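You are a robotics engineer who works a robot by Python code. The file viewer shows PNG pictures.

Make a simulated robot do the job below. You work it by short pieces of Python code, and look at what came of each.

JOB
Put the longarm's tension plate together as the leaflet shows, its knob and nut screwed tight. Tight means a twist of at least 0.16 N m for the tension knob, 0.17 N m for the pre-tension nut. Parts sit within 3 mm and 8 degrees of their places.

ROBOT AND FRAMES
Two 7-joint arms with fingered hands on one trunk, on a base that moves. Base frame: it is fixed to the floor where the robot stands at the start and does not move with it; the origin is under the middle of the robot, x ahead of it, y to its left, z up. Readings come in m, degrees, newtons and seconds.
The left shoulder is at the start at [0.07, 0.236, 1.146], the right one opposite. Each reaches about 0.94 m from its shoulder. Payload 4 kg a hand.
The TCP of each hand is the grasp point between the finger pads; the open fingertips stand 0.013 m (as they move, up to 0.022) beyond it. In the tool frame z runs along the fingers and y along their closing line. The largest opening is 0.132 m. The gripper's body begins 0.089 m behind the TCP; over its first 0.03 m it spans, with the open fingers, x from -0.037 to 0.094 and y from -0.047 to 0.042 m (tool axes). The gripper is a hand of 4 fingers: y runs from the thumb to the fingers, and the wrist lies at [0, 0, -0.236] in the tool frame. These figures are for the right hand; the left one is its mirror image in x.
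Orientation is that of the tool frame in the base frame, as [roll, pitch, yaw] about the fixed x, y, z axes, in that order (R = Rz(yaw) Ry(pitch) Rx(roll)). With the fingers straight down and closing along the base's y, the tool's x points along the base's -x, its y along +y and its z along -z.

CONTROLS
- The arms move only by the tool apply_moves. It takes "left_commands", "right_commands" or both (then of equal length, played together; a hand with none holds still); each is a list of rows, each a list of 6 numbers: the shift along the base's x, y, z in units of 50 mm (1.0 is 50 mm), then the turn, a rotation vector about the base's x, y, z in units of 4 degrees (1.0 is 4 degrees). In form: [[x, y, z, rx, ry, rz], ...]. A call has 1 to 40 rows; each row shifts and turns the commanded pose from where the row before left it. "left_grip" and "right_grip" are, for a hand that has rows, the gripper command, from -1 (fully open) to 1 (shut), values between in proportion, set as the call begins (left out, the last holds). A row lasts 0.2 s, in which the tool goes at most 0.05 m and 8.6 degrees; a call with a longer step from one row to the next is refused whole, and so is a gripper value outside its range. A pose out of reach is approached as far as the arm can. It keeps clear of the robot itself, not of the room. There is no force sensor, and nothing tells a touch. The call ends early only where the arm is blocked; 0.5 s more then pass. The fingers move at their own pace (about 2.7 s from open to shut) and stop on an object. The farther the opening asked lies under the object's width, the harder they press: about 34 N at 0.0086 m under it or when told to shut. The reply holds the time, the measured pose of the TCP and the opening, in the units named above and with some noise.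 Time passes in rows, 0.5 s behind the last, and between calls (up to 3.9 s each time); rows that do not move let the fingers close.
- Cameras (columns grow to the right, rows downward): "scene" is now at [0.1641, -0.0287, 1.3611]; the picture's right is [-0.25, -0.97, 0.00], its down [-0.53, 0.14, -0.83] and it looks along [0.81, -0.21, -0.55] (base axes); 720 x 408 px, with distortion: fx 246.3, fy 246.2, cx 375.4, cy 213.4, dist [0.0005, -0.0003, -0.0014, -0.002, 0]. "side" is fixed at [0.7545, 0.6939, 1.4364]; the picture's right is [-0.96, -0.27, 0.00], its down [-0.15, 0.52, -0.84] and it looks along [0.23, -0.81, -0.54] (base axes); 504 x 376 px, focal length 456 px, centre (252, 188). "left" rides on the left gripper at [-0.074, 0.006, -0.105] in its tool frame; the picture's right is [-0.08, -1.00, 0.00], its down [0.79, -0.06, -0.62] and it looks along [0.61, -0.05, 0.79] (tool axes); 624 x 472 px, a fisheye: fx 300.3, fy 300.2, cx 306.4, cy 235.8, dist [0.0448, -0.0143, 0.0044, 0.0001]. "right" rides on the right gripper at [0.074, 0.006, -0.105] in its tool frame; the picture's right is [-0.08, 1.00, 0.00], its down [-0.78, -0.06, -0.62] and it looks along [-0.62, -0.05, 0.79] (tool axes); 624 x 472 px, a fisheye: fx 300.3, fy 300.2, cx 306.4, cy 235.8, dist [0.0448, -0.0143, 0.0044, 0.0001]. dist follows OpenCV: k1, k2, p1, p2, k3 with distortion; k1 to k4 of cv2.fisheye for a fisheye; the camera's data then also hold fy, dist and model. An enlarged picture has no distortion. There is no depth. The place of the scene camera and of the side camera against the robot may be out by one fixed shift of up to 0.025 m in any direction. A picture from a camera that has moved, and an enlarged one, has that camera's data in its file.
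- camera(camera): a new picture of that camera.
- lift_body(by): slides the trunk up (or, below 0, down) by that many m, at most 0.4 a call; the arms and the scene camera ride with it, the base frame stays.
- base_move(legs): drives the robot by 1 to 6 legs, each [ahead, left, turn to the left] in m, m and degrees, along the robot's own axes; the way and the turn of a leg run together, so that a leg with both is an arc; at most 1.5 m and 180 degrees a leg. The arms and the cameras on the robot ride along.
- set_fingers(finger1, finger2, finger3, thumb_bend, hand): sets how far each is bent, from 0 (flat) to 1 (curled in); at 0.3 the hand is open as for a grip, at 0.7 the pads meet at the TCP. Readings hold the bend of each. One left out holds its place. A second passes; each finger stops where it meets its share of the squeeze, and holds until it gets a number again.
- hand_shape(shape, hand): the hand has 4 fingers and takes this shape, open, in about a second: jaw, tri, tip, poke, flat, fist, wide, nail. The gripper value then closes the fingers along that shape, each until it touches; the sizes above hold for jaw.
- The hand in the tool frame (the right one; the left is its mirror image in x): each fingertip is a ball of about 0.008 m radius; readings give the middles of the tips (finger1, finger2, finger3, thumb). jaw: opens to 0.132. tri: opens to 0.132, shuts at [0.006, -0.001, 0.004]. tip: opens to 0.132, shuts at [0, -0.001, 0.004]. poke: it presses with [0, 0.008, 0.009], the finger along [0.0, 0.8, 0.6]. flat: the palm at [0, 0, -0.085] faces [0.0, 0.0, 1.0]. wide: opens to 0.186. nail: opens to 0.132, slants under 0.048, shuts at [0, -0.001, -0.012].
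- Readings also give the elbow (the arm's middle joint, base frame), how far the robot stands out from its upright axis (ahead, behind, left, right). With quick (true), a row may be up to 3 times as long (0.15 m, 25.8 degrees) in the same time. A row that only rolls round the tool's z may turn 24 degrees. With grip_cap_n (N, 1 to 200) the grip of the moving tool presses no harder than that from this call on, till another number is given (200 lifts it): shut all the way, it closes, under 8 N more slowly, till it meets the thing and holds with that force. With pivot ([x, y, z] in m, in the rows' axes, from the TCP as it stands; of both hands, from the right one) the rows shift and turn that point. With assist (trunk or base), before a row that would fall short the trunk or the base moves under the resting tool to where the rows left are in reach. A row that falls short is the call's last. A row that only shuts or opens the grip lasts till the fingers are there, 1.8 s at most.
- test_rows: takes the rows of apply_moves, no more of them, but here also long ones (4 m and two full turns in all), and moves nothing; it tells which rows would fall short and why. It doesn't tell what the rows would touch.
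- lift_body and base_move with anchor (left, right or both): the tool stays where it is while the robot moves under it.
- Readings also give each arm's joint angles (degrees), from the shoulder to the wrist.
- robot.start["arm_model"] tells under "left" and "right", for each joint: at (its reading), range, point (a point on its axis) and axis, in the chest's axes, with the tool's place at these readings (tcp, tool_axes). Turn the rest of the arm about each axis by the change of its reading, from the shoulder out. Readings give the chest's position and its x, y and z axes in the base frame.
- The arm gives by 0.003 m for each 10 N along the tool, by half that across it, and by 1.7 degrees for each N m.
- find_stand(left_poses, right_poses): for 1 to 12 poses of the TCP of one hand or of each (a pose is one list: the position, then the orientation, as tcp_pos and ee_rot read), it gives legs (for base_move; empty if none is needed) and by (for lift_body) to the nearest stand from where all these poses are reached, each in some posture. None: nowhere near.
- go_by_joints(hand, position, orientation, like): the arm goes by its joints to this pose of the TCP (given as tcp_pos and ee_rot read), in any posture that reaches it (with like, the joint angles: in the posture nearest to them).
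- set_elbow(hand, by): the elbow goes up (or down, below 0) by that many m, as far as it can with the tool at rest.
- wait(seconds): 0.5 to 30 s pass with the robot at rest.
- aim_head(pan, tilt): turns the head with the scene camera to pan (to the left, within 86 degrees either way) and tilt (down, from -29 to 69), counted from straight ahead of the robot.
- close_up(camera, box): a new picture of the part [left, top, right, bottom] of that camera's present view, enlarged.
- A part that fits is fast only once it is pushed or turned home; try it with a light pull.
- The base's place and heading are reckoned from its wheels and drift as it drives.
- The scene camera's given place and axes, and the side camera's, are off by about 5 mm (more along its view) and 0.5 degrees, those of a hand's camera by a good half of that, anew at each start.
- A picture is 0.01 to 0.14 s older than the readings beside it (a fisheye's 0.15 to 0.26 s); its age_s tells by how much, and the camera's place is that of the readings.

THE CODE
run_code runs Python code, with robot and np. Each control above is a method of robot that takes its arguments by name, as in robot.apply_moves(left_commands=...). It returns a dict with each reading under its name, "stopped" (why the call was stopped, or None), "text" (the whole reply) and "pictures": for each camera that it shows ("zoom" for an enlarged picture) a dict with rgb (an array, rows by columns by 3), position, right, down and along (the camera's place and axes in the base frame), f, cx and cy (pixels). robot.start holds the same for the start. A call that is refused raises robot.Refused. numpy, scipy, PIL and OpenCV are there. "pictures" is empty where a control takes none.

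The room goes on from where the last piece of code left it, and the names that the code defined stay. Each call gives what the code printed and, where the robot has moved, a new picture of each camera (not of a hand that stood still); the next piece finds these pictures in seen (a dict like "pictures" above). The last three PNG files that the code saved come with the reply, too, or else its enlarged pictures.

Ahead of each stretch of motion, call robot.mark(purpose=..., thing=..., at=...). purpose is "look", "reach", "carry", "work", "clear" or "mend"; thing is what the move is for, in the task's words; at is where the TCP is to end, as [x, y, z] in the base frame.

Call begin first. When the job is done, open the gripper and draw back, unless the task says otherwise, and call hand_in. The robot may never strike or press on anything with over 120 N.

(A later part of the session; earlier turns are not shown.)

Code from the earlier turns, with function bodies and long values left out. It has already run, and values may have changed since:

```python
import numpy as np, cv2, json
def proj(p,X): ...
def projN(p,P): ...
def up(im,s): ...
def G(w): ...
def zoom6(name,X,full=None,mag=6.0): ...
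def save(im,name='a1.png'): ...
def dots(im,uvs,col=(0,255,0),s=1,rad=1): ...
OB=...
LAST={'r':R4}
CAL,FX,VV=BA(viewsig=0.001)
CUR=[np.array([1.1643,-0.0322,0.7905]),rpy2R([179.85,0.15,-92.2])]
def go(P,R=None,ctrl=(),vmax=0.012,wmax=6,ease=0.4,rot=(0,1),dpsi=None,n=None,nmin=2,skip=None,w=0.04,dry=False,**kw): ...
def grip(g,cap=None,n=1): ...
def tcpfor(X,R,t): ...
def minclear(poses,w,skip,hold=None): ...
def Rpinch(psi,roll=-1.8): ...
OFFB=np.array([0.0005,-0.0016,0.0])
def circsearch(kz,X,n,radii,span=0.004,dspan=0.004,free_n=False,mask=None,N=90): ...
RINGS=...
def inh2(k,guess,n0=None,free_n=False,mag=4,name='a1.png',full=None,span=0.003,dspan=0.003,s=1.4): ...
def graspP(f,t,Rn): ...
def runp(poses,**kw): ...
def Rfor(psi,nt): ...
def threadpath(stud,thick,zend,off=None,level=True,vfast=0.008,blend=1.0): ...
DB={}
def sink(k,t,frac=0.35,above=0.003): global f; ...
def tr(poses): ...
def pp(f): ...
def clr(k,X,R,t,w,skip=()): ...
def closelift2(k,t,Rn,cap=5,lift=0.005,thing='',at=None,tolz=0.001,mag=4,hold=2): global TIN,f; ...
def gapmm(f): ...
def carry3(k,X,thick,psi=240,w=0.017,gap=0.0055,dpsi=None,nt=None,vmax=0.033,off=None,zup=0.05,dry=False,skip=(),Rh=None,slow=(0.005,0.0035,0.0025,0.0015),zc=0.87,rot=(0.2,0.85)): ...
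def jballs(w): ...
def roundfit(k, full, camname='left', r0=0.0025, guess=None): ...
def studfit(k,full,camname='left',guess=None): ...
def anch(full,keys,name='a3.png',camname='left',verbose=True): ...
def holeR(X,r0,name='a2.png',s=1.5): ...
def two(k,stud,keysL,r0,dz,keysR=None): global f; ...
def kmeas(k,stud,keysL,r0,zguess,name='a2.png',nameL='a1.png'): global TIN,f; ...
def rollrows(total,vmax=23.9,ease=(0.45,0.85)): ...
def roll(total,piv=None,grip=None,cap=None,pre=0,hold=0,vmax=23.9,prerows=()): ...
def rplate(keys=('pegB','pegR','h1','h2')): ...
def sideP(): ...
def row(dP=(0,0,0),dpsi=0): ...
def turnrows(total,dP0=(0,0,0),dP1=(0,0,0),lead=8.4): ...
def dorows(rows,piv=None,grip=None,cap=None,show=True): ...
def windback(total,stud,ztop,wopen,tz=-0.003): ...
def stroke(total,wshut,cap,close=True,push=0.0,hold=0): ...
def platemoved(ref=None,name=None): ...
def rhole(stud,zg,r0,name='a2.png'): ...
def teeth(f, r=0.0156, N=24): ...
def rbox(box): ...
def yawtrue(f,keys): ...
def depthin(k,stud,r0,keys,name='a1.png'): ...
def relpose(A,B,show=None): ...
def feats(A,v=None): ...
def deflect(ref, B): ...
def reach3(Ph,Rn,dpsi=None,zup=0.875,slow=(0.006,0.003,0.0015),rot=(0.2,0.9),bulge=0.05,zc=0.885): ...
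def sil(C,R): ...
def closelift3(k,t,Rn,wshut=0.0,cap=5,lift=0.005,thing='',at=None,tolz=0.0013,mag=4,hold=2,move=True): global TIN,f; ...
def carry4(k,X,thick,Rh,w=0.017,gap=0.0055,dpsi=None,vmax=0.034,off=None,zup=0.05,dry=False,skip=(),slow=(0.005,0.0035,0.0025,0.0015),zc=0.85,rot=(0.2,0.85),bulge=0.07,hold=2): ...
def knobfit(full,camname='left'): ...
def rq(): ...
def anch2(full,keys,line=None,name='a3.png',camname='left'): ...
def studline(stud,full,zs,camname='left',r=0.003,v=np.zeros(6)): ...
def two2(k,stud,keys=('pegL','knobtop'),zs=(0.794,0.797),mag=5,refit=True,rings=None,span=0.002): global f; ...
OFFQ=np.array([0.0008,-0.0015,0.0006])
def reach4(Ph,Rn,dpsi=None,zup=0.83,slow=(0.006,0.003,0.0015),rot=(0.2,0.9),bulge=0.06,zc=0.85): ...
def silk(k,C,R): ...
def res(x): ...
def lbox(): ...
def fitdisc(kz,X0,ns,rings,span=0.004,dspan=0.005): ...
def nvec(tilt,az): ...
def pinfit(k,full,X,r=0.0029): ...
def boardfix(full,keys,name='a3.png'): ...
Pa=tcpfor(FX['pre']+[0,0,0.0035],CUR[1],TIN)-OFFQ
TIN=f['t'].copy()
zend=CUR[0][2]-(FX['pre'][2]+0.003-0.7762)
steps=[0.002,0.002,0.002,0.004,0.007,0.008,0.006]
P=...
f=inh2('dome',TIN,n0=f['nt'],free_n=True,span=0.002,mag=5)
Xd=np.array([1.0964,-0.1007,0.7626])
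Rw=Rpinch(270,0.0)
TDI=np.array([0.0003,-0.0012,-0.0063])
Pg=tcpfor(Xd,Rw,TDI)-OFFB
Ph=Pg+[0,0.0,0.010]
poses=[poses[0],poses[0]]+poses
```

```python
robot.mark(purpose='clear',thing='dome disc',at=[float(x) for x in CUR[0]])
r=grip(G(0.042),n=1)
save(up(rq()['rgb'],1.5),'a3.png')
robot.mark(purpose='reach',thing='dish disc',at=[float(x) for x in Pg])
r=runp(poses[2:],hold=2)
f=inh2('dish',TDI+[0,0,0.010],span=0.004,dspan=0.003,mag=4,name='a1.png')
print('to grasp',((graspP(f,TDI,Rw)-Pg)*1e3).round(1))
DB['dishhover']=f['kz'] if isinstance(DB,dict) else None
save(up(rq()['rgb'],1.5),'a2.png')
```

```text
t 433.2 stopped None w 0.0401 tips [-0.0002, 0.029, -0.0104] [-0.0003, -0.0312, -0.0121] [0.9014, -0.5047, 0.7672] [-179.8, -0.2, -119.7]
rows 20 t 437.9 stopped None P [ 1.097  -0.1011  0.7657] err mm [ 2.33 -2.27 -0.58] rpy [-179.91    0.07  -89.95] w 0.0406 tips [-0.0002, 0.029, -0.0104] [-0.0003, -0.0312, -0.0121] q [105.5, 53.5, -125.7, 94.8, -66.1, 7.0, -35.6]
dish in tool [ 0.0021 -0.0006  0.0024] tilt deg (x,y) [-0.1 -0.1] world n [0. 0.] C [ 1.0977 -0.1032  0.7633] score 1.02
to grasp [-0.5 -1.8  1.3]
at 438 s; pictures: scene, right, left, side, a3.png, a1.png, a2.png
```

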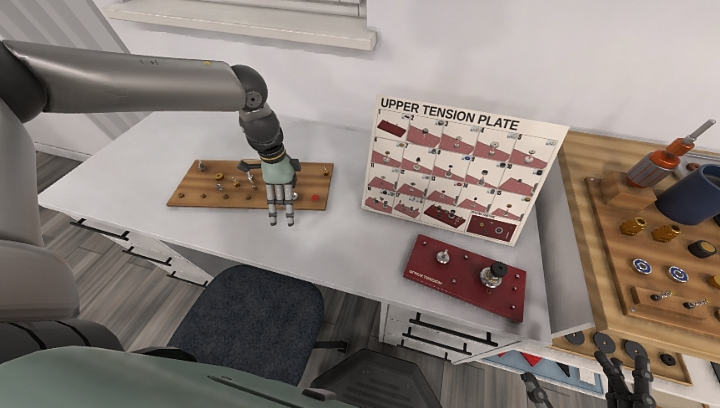

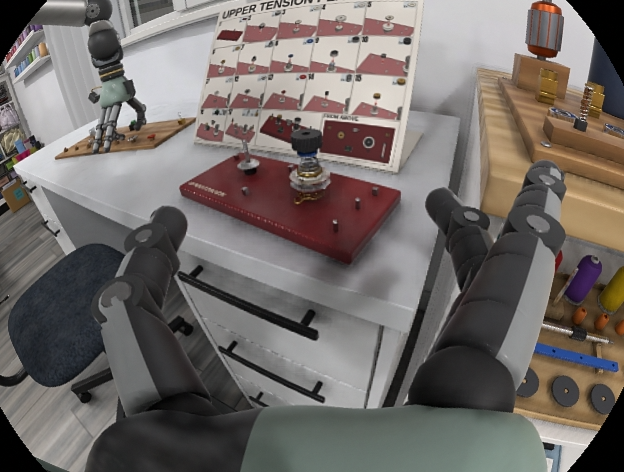

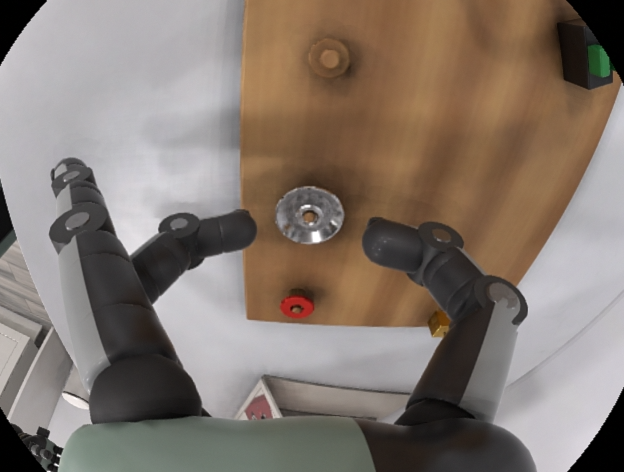

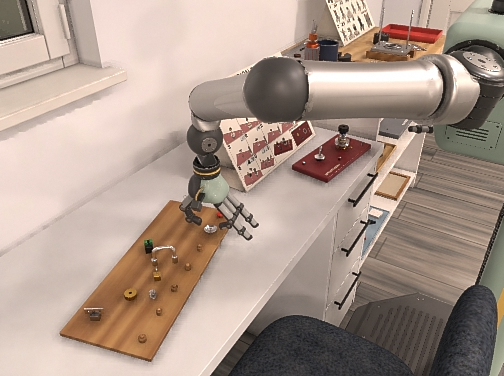

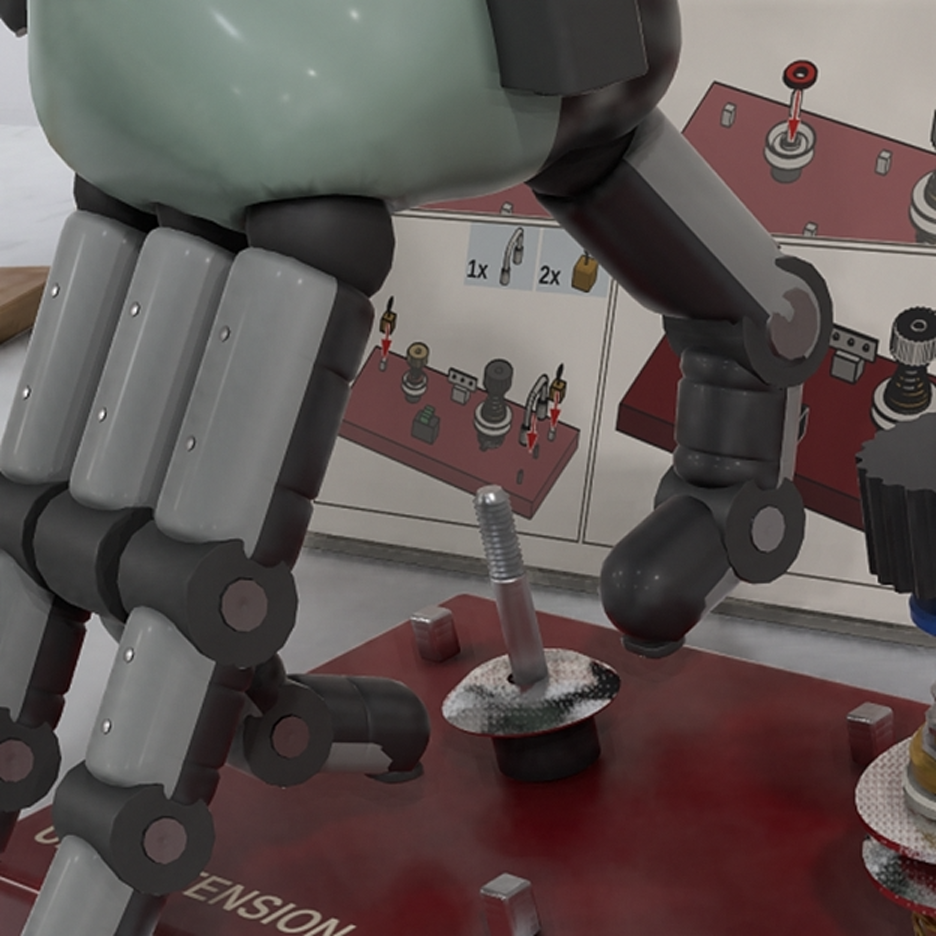

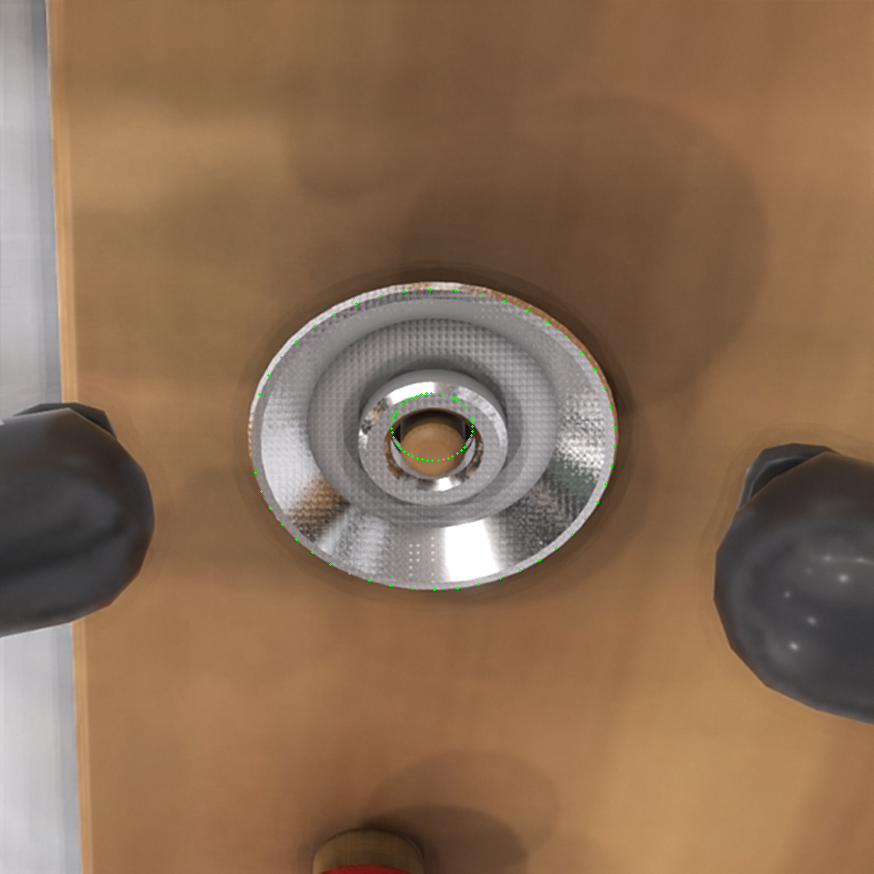

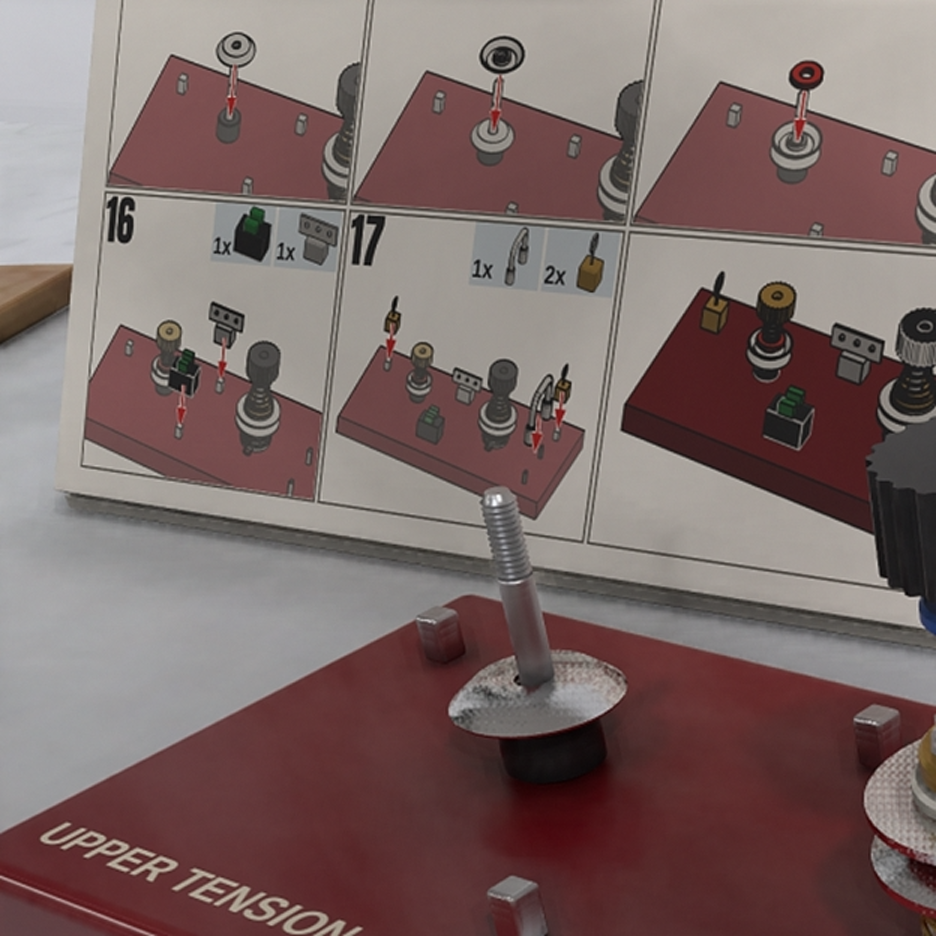

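```python
kz=rq()
for z in (0.775,0.777,0.779):
    fh=circsearch(kz,np.r_[FX['pre'][:2],z],np.array([0,0,1.]),RINGS['dome'][1:],span=0.001,dspan=0.0005); print(z,(fh['C']-np.r_[FX['pre'][:2],0]).round(4),round(fh['score'],2))
im=kz['rgb'].copy()
im=up(im,3)
for rr,z,col in ((0.0153,0.7722,(0,255,0)),(0.0092,0.7615,(255,255,0)),(0.0092,0.7735,(255,0,255)),(0.0034,0.776,(0,255,255))):
    pts=[proj(kz,np.r_[FX['pre'][:2]+rr*np.array([np.cos(a),np.sin(a)]),z]) for a in np.linspace(0,2*np.pi,48)]
    dots(im,pts,s=3,col=col,rad=1)
save(im[1200:1650,800:1400],'a2.png')
z=zoom6('left',f['C'],f['full'],mag=6); save(up(z['rgb'],1.5),'a1.png')
z=zoom6('side',f['C'],mag=6); save(up(z['rgb'],2),'a3.png')
```

```text
0.775 [0.0007 0.0012 0.7765] 0.65
0.777 [0.0001 0.0009 0.7768] 0.65
0.779 [-0.0006  0.0005  0.7771] 0.65
at 438 s; pictures: a2.png, a1.png, a3.png
```

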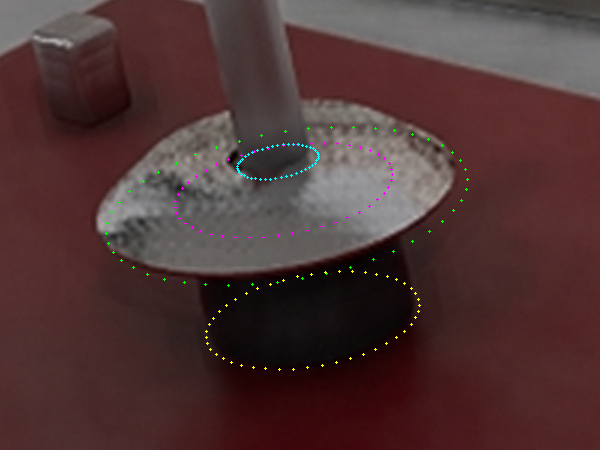

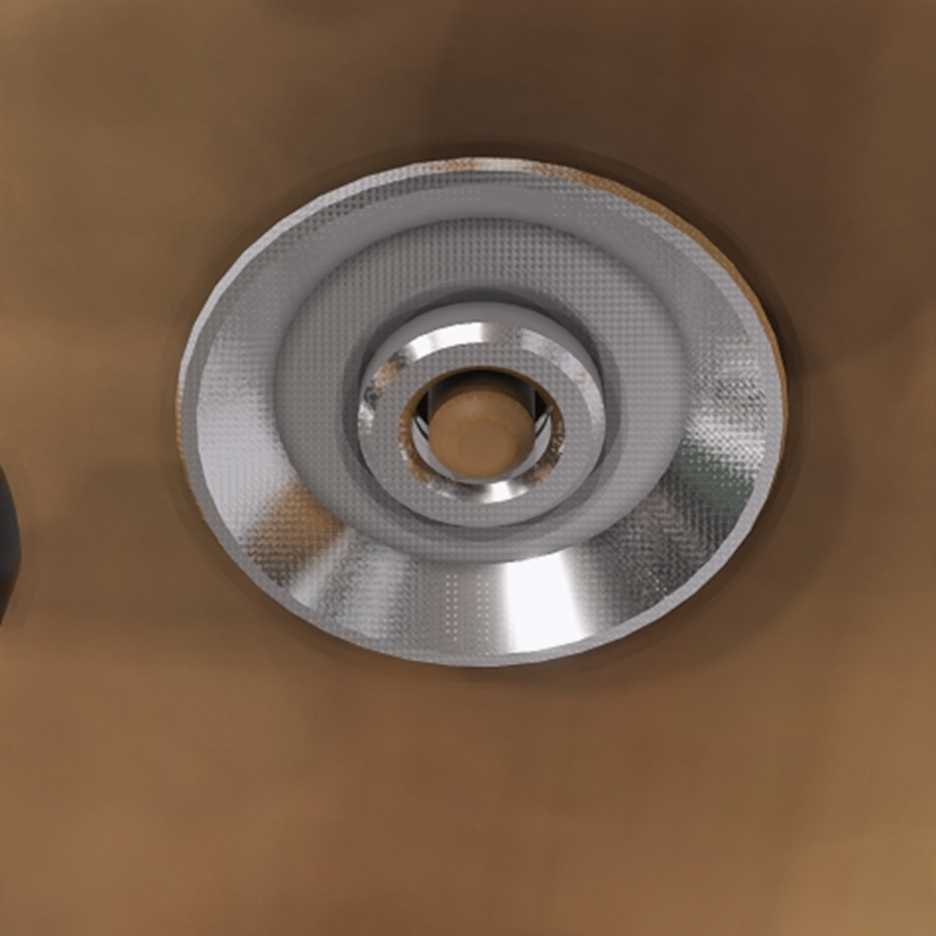

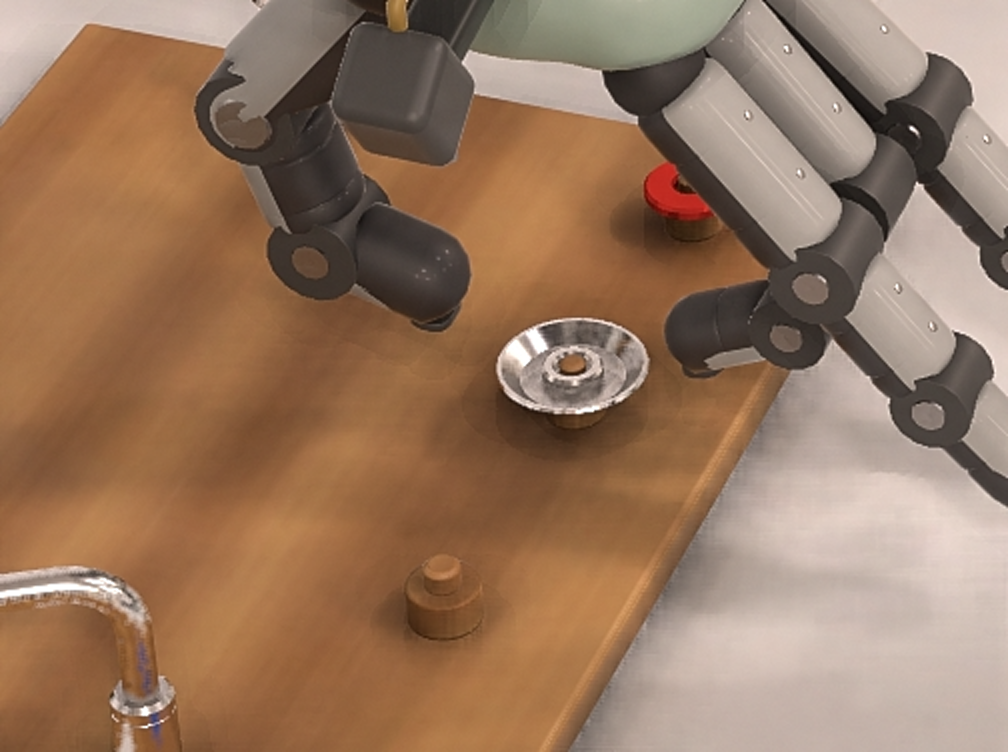

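```python
RINGS['dish']=[(0.0041,0,0.5),(0.0152,-0.0004,1),(0.0144,0,0.5)]
f=inh2('dish',f['t'],span=0.002,dspan=0.003,mag=5,name='a1.png',s=1.5)
print('to grasp',((graspP(f,TDI,Rw)-Pg)*1e3).round(1))
```

```text
dish in tool [ 0.0036 -0.0008  0.0046] tilt deg (x,y) [-0.1 -0.1] world n [0. 0.] C [ 1.0979 -0.1046  0.7611] score 1.29
to grasp [-0.3 -3.3 -0.9]
at 438 s; pictures: a1.png
```

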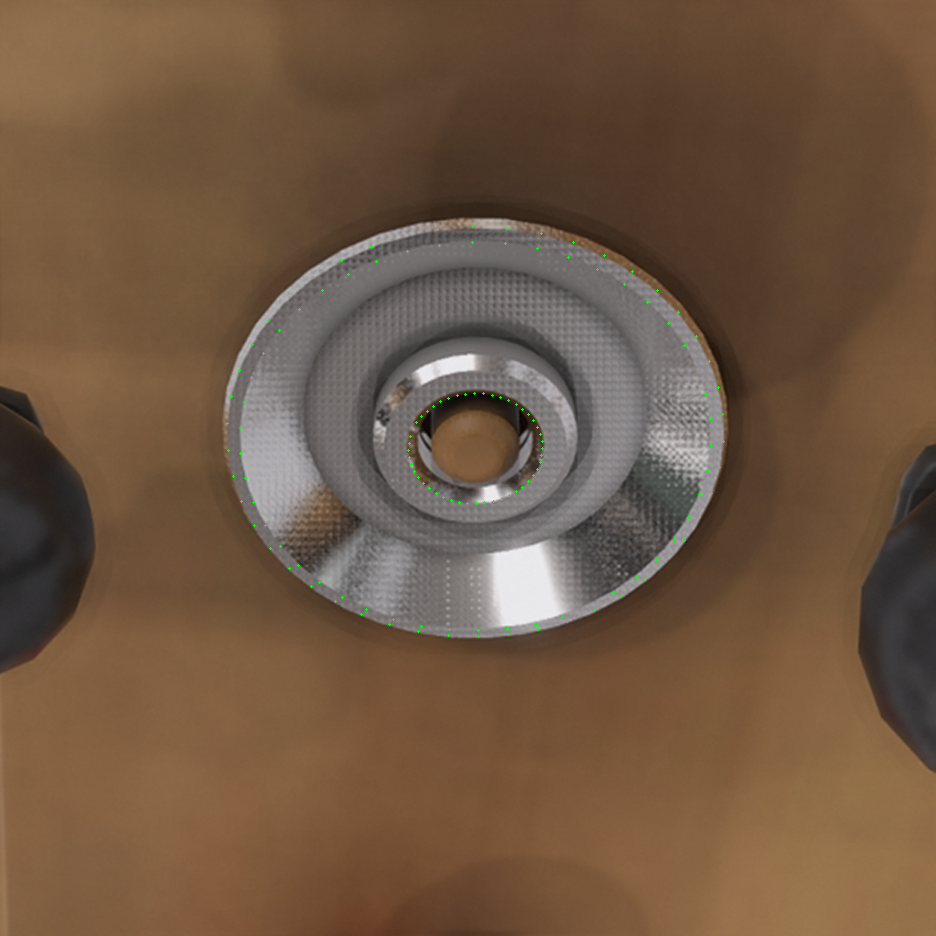

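```python
from scipy.optimize import least_squares
kz=f['kz']
def ext(C,r,dz):
    th=np.linspace(0,2*np.pi,720); uv,_=projN(kz,C+np.c_[r*np.cos(th),r*np.sin(th),np.full_like(th,dz)]); uv=uv*1.5
    return uv[:,0].min(),uv[:,0].max(),uv[:,1].min(),uv[:,1].max()
def res(x):
    C=x[:3]*1e-3; e,ri,rh,zh=x[3:]*1e-3
    a=ext(C,0.0153,0); b=ext(C,0.0153,-e); c=ext(C,ri,0); d=ext(C,rh,zh)
    return [a[0]-223,a[1]-727,a[3]-638,b[2]-218,c[0]-241,c[1]-710,c[3]-625,0.3*(c[2]-236),d[0]-409,d[1]-543,d[2]-392,d[3]-503]
s=least_squares(res,np.r_[f['C']*1e3,0.8,14.3,4.1,0]); print(s.x.round(2),np.round(s.fun,1))
C=s.x[:3]*1e-3; print('tool',f['R'].T@(C-f['P']))
```

```text
[1097.79 -103.82  761.72    0.34   14.24    4.07    0.47] [ 0.4  0.6 -0.3  0.  -0.1 -0.   0.1  0.5 -0.6 -0.3  0.2 -0.2]
tool [ 0.0028 -0.0008  0.004 ]
at 438 s; pictures: none, as the robot has not moved
```

```python
RINGS['dish']=[(0.00407,0.0005,0.5),(0.0153,-0.0002,1),(0.01424,0,0.5)]
f=inh2('dish',[0.0028,-0.0008,0.004],span=0.001,dspan=0.001,mag=5,name=None)
TDI=np.array([0.0003,-0.0012,-0.0056])
Pm=graspP(f,TDI,Rw); Pn=Pg+0.3*(Pm-Pg); Pn[2]=Pm[2]; print(Pm-Pg,Pn-Pg)
r=go(Pn,ctrl=[np.r_[Pn[:2],CUR[0][2]-0.003]],vmax=0.004,hold=1,grip=G(0.036))
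f=inh2('dish',TDI,span=0.002,dspan=0.002,mag=4,name='a1.png')
print('to grasp',((graspP(f,TDI,Rw)-CUR[0])*1e3).round(1))
z=zoom6('side',f['C'],mag=6); save(up(z['rgb'],2),'a2.png')
```

```text
dish in tool [ 0.0026 -0.0007  0.0036] tilt deg (x,y) [-0.1 -0.1] world n [0. 0.] C [ 1.0978 -0.1036  0.7621] score 1.37
[-0.0005 -0.0022  0.0008] [-0.0001 -0.0007  0.0008]
rows 5 t 439.0 stopped None P [ 1.0978 -0.0998  0.7562] err mm [ 3.27 -0.36 -0.93] rpy [179.97   0.03 -89.94] w 0.0358 tips [0.0, 0.0262, -0.0119] [0.0004, -0.0285, -0.0128] q [104.3, 53.2, -125.8, 94.2, -65.2, 6.6, -35.8]
dish in tool [ 0.0007 -0.0007 -0.0044] tilt deg (x,y) [-0.  0.] world n [0. 0.] C [ 1.0985 -0.1006  0.7605] score 1.41
to grasp [-0.5 -0.4 -1.2]
at 439 s; pictures: scene, left, side, a1.png, a2.png
```

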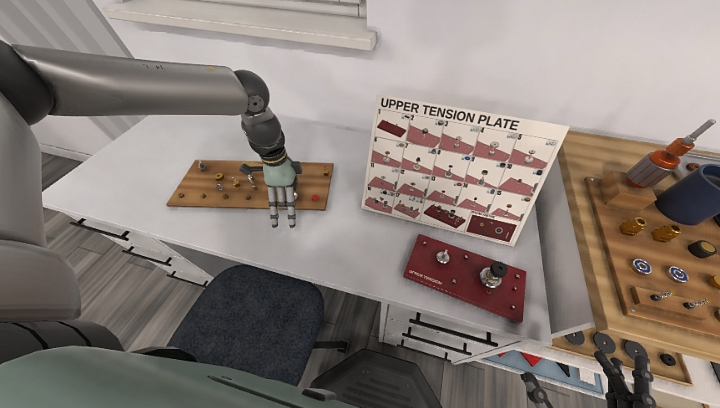

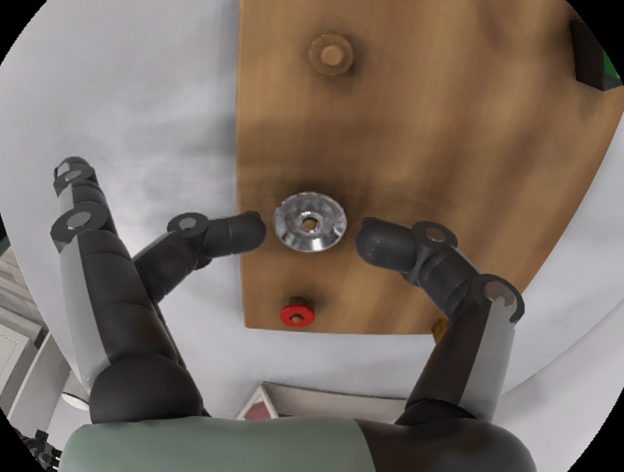

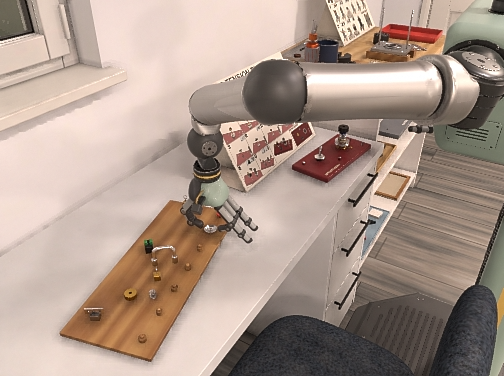

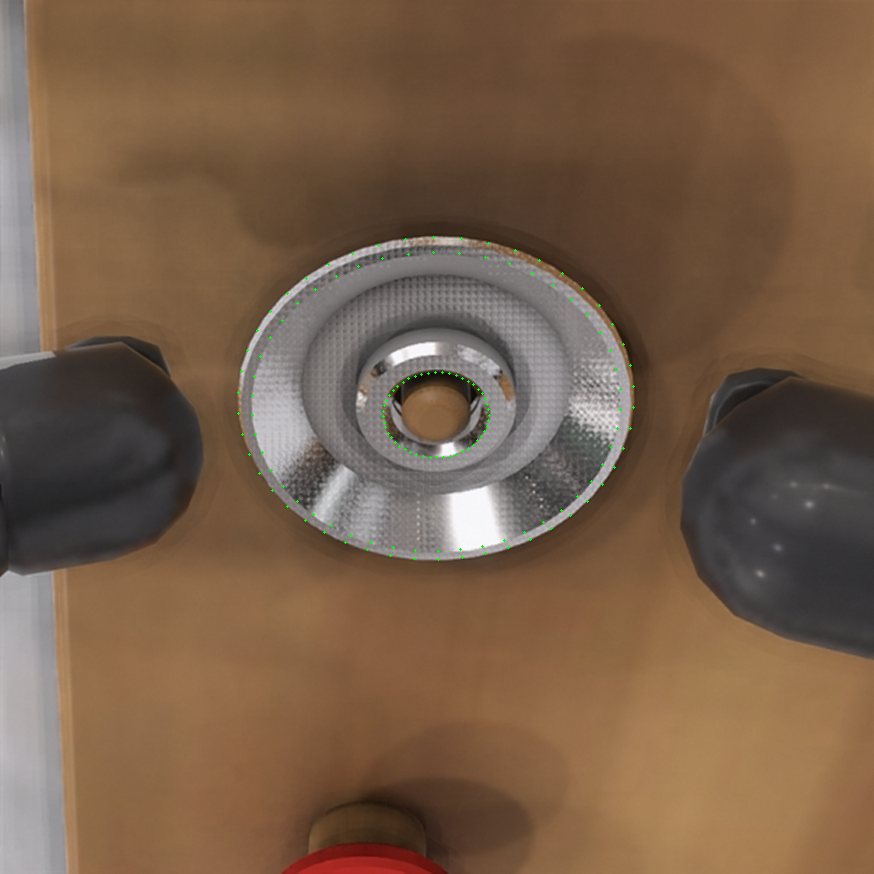

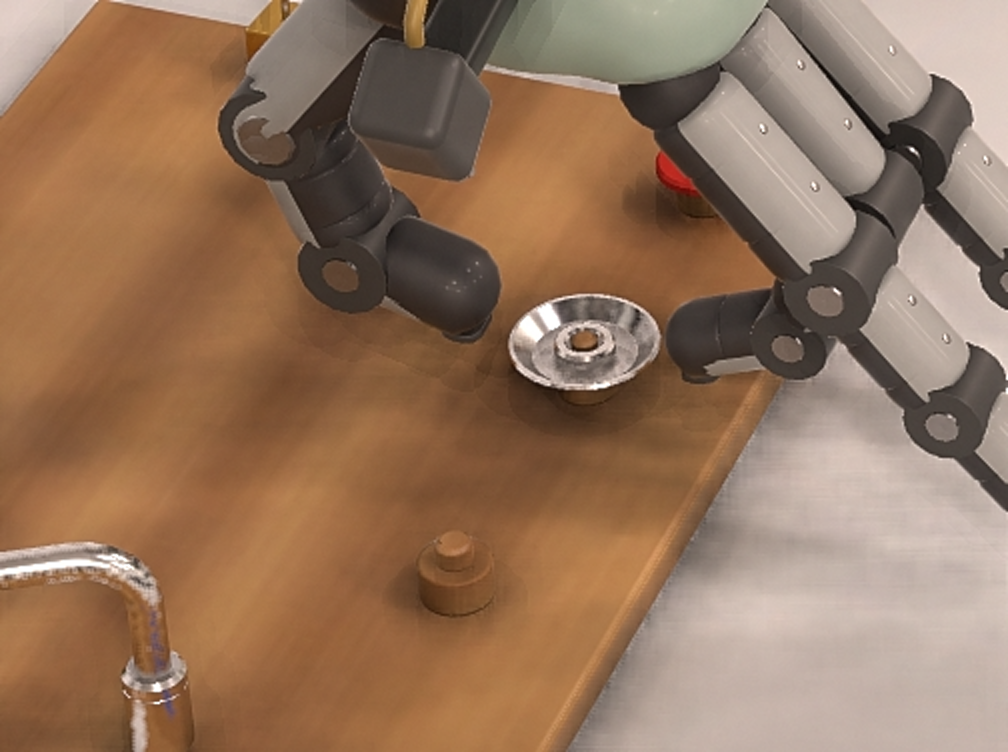

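```python
r=go(graspP(f,[0.0004,-0.0010,-0.0054],Rw),nmin=1,hold=0)
r=grip(G(0.0175),cap=5,n=2); print(r['left_fingertips'])
f=inh2('dish',TDI,free_n=True,span=0.002,dspan=0.002,mag=4,name='a3.png',s=1); p1=pp(f)
robot.mark(purpose='carry',thing='dish disc to the pre-tension stud',at=[0.9019,-0.5074,0.81])
r=go(CUR[0]+[0,0,0.003],nmin=2,hold=1)
f=inh2('dish',f['t'],n0=f['nt'],free_n=True,span=0.002,dspan=0.002,mag=4,name='a1.png'); print(p1,pp(f))
z=zoom6('side',f['C'],mag=6); save(up(z['rgb'],2),'a2.png')
```

```text
rows 1 t 439.5 stopped None P [ 1.0964 -0.1007  0.7551] err mm [ 2.2  -0.88 -0.93] rpy [-179.95    0.06  -89.96] w 0.0357 tips [0.0, 0.0262, -0.0119] [0.0005, -0.027, -0.0129] q [104.1, 53.1, -125.8, 94.2, -65.0, 6.5, -35.7]
t 441.2 stopped None w 0.0211 tips [0.0, 0.0169, -0.0113] [-0.0006, -0.0214, -0.0135] [1.0963, -0.1004, 0.7559] [-179.9, 0.0, -89.9]
[[-0.0233, 0.088, -0.0008], [0.0, 0.0169, -0.0113], [0.0229, 0.0917, -0.0024], [-0.0006, -0.0214, -0.0135]]
dish in tool [ 0.0005 -0.0023 -0.0056] tilt deg (x,y) [-1.1  1.7] world n [-1.7  1.1] C [ 1.0978 -0.1009  0.7624] score 1.21
rows 3 t 442.2 stopped None P [ 1.0949 -0.1004  0.7589] err mm [ 0.68 -0.57 -0.15] rpy [-179.94   -0.    -89.82] w 0.0207 tips [0.0, 0.0169, -0.0113] [-0.0006, -0.0214, -0.0135] q [104.5, 53.4, -125.7, 94.6, -65.4, 6.5, -35.7]
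dish in tool [ 0.0006 -0.0022 -0.0055] tilt deg (x,y) [-1.   1.2] world n [-1.2  1. ] C [ 1.0972 -0.1009  0.7644] score 1.16
3.8998093551913926 3.8553038583971255
at 442 s; pictures: scene, left, side, a3.png, a1.png, a2.png
```

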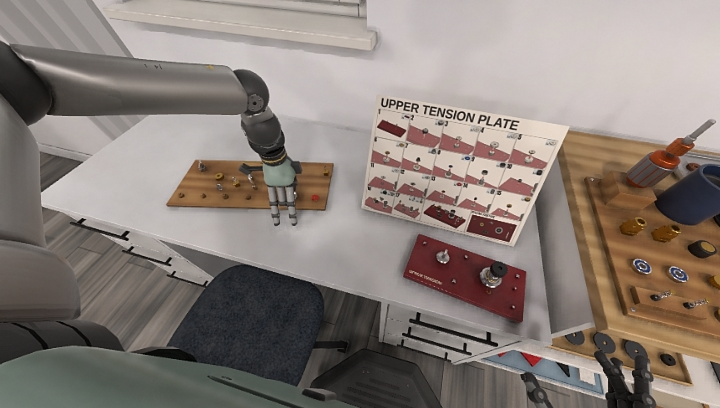

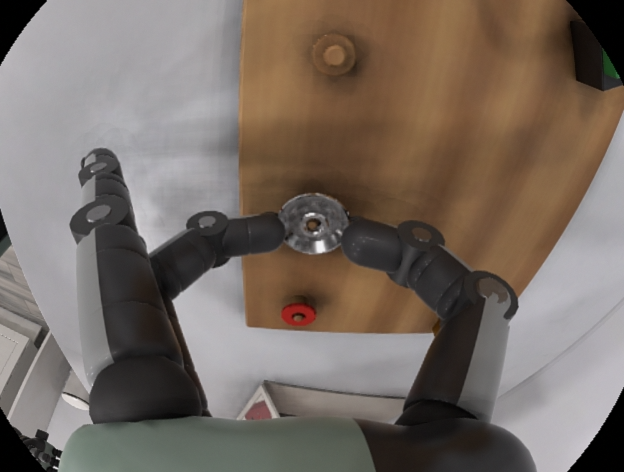

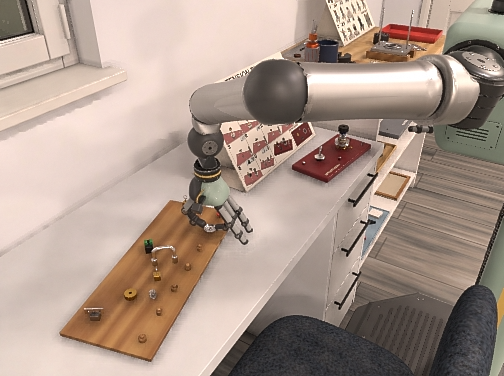

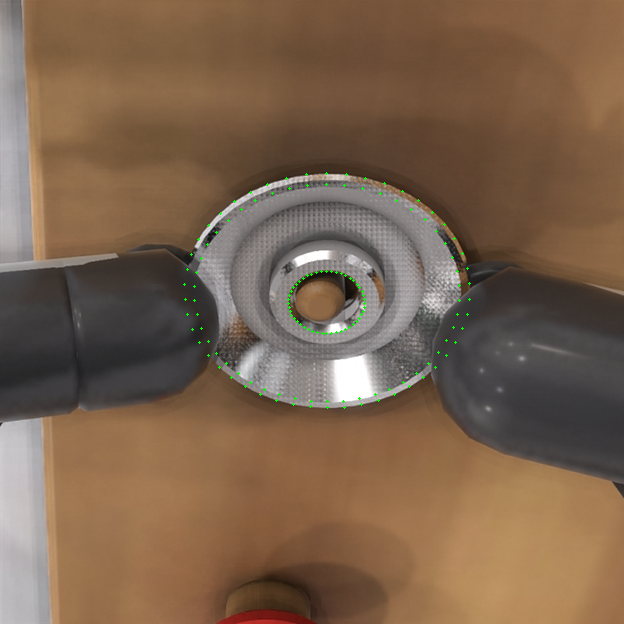

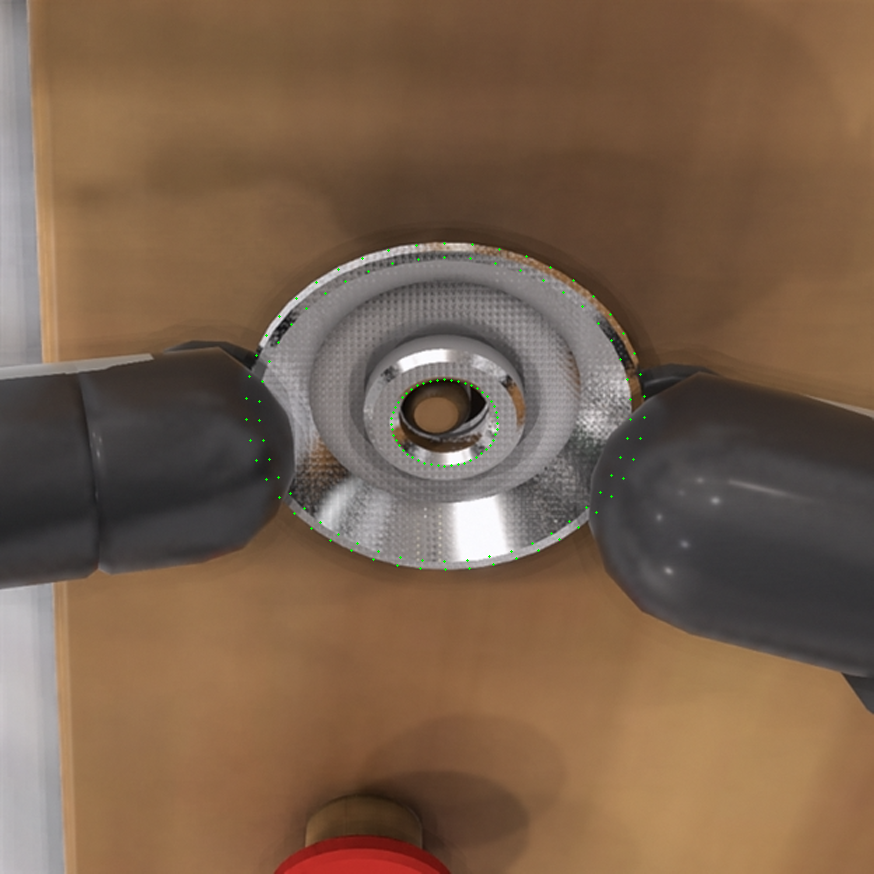

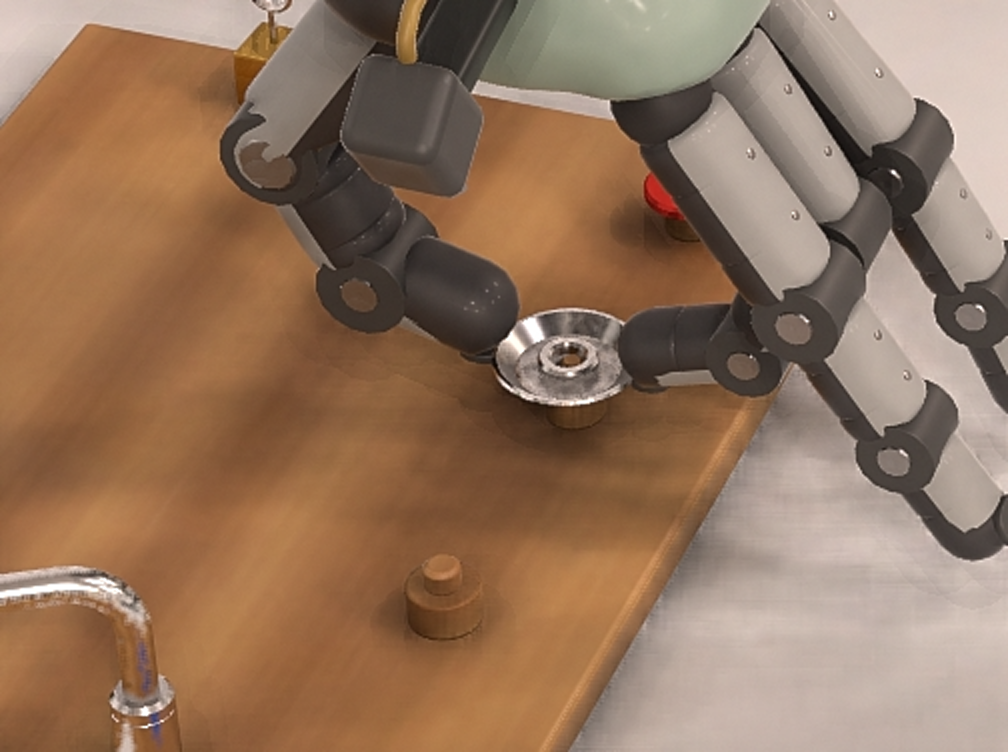

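```python
TIN=f['t'].copy()
Rh=Rpinch(240,0.0)
r=carry4('dish',FX['pre'],0.0048,Rh,w=0.024,gap=0.0045,off=OFFQ,skip=('pre',),bulge=0.06,vmax=0.033)
a,b=two2('dish','pre',zs=None)
```

```text
25 (0.0326, 'desk') leaflet 0.085 every row is in reach
rows 26 t 448.2 stopped None P [ 0.9017 -0.5043  0.8118] err mm [ 2.24 -1.02  0.47] rpy [-179.64    0.02 -119.93] w 0.021 tips [0.0, 0.0169, -0.0113] [-0.0006, -0.0214, -0.0135] q [105.9, -0.5, -112.0, 99.3, -65.7, 11.8, -6.2]
dish in tool [ 0.0002 -0.0024 -0.006 ] tilt deg (x,y) [-0.7  2. ] world n [-1.7  1.8] C [ 0.9036 -0.5057  0.8179] score 1.11
anchor [-0.87 -1.45 -0.52] [-0.    0.01  0.03] res [0.4 0.4]
left [0.84 0.26 9.2 ] both [0.33 1.01 8.86] [0.001, 0.001] p 3.91 OFF [ 1.1  -2.09 -0.2 ]
at 448 s; pictures: scene, right, left, side, a1.png, a3.png, a2.png
```

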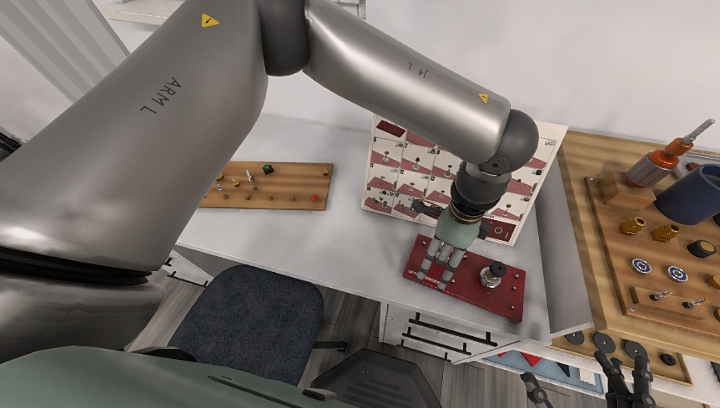

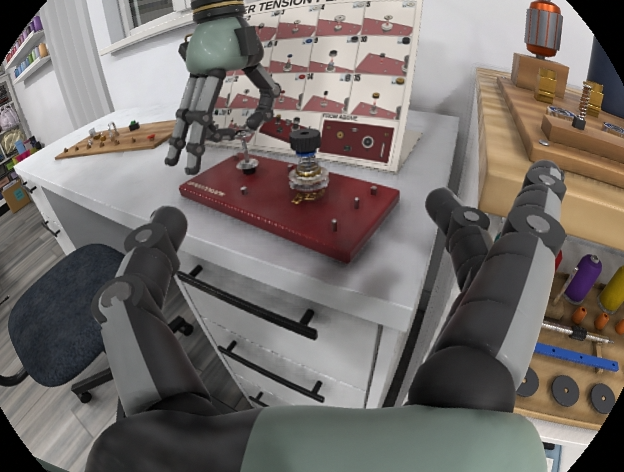

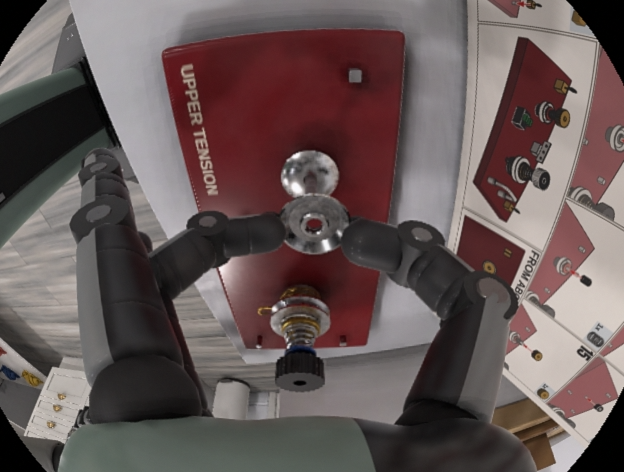

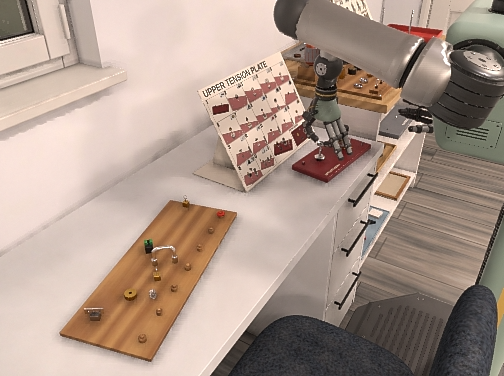

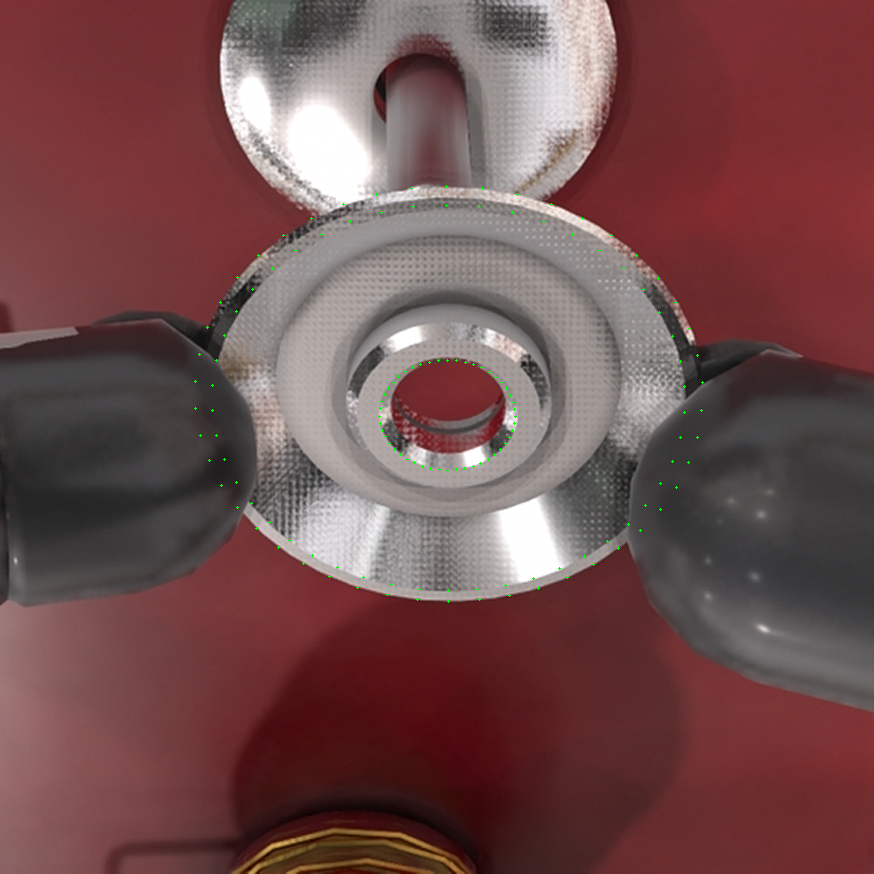

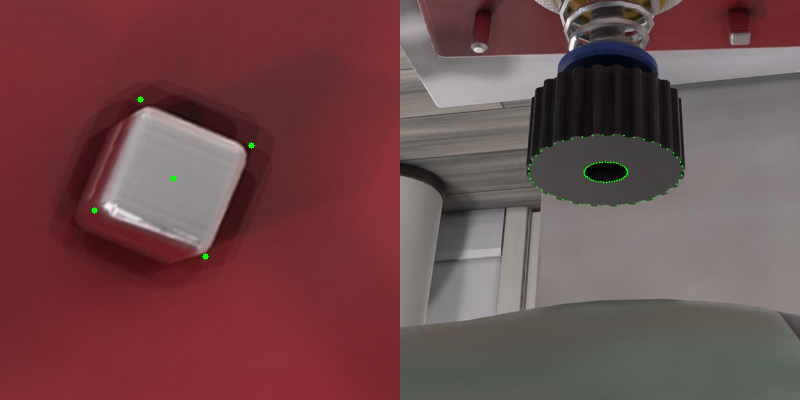

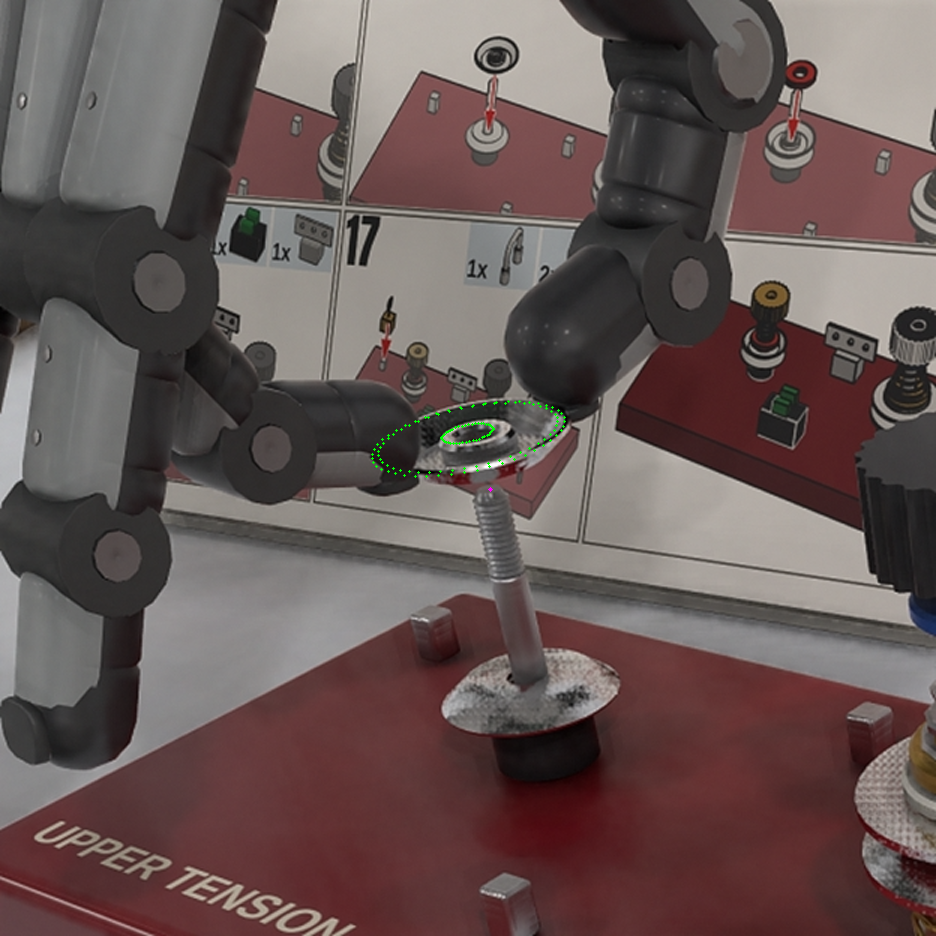

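```python
TIN=f['t'].copy()
OFFQ=np.array([0.0009,-0.0014,0.0001])
poses=threadpath('pre',0.0048,0.7834+TIN[2],off=OFFQ)
print((np.array([p[0] for p in poses])-CUR[0]).round(4)); c=minclear(poses,0.024,('pre',)); print(c)
assert c[0]>0.001
robot.mark(purpose='carry',thing='dish disc down the pre-tension stud',at=[float(x) for x in poses[-1][0]])
r=runp(poses,hold=1)
f=inh2('dish',TIN,n0=f['nt'],free_n=True,span=0.002,mag=5); save(up(rq()['rgb'],1.5),'a2.png')
```

```text
[[ 0.      0.      0.    ]
 [-0.0006 -0.0011 -0.0029]
 [-0.0006 -0.0011 -0.0049]
 [-0.0006 -0.0011 -0.0069]
 [-0.0006 -0.0011 -0.0099]
 [-0.0006 -0.0011 -0.0149]
 [-0.0006 -0.0011 -0.0229]
 [-0.0006 -0.0011 -0.0309]
 [-0.0006 -0.0011 -0.0317]
 [-0.0006 -0.0011 -0.034 ]]
(0.0112, 'plate')
rows 10 t 450.3 stopped None P [ 0.9008 -0.5059  0.7766] err mm [ 1.95 -1.45 -0.82] rpy [ 178.04    0.79 -119.9 ] w 0.0207 tips [0.0, 0.0169, -0.0113] [-0.0004, -0.022, -0.0121] q [102.2, -2.9, -114.6, 94.8, -64.8, 11.8, -8.3]
dish in tool [ 0.0006 -0.0028 -0.0052] tilt deg (x,y) [-1.4 -1.4] world n [ 3.2 -1.2] C [ 0.903  -0.5079  0.7817] score 1.01
at 450 s; pictures: scene, left, side, a1.png, a2.png
```

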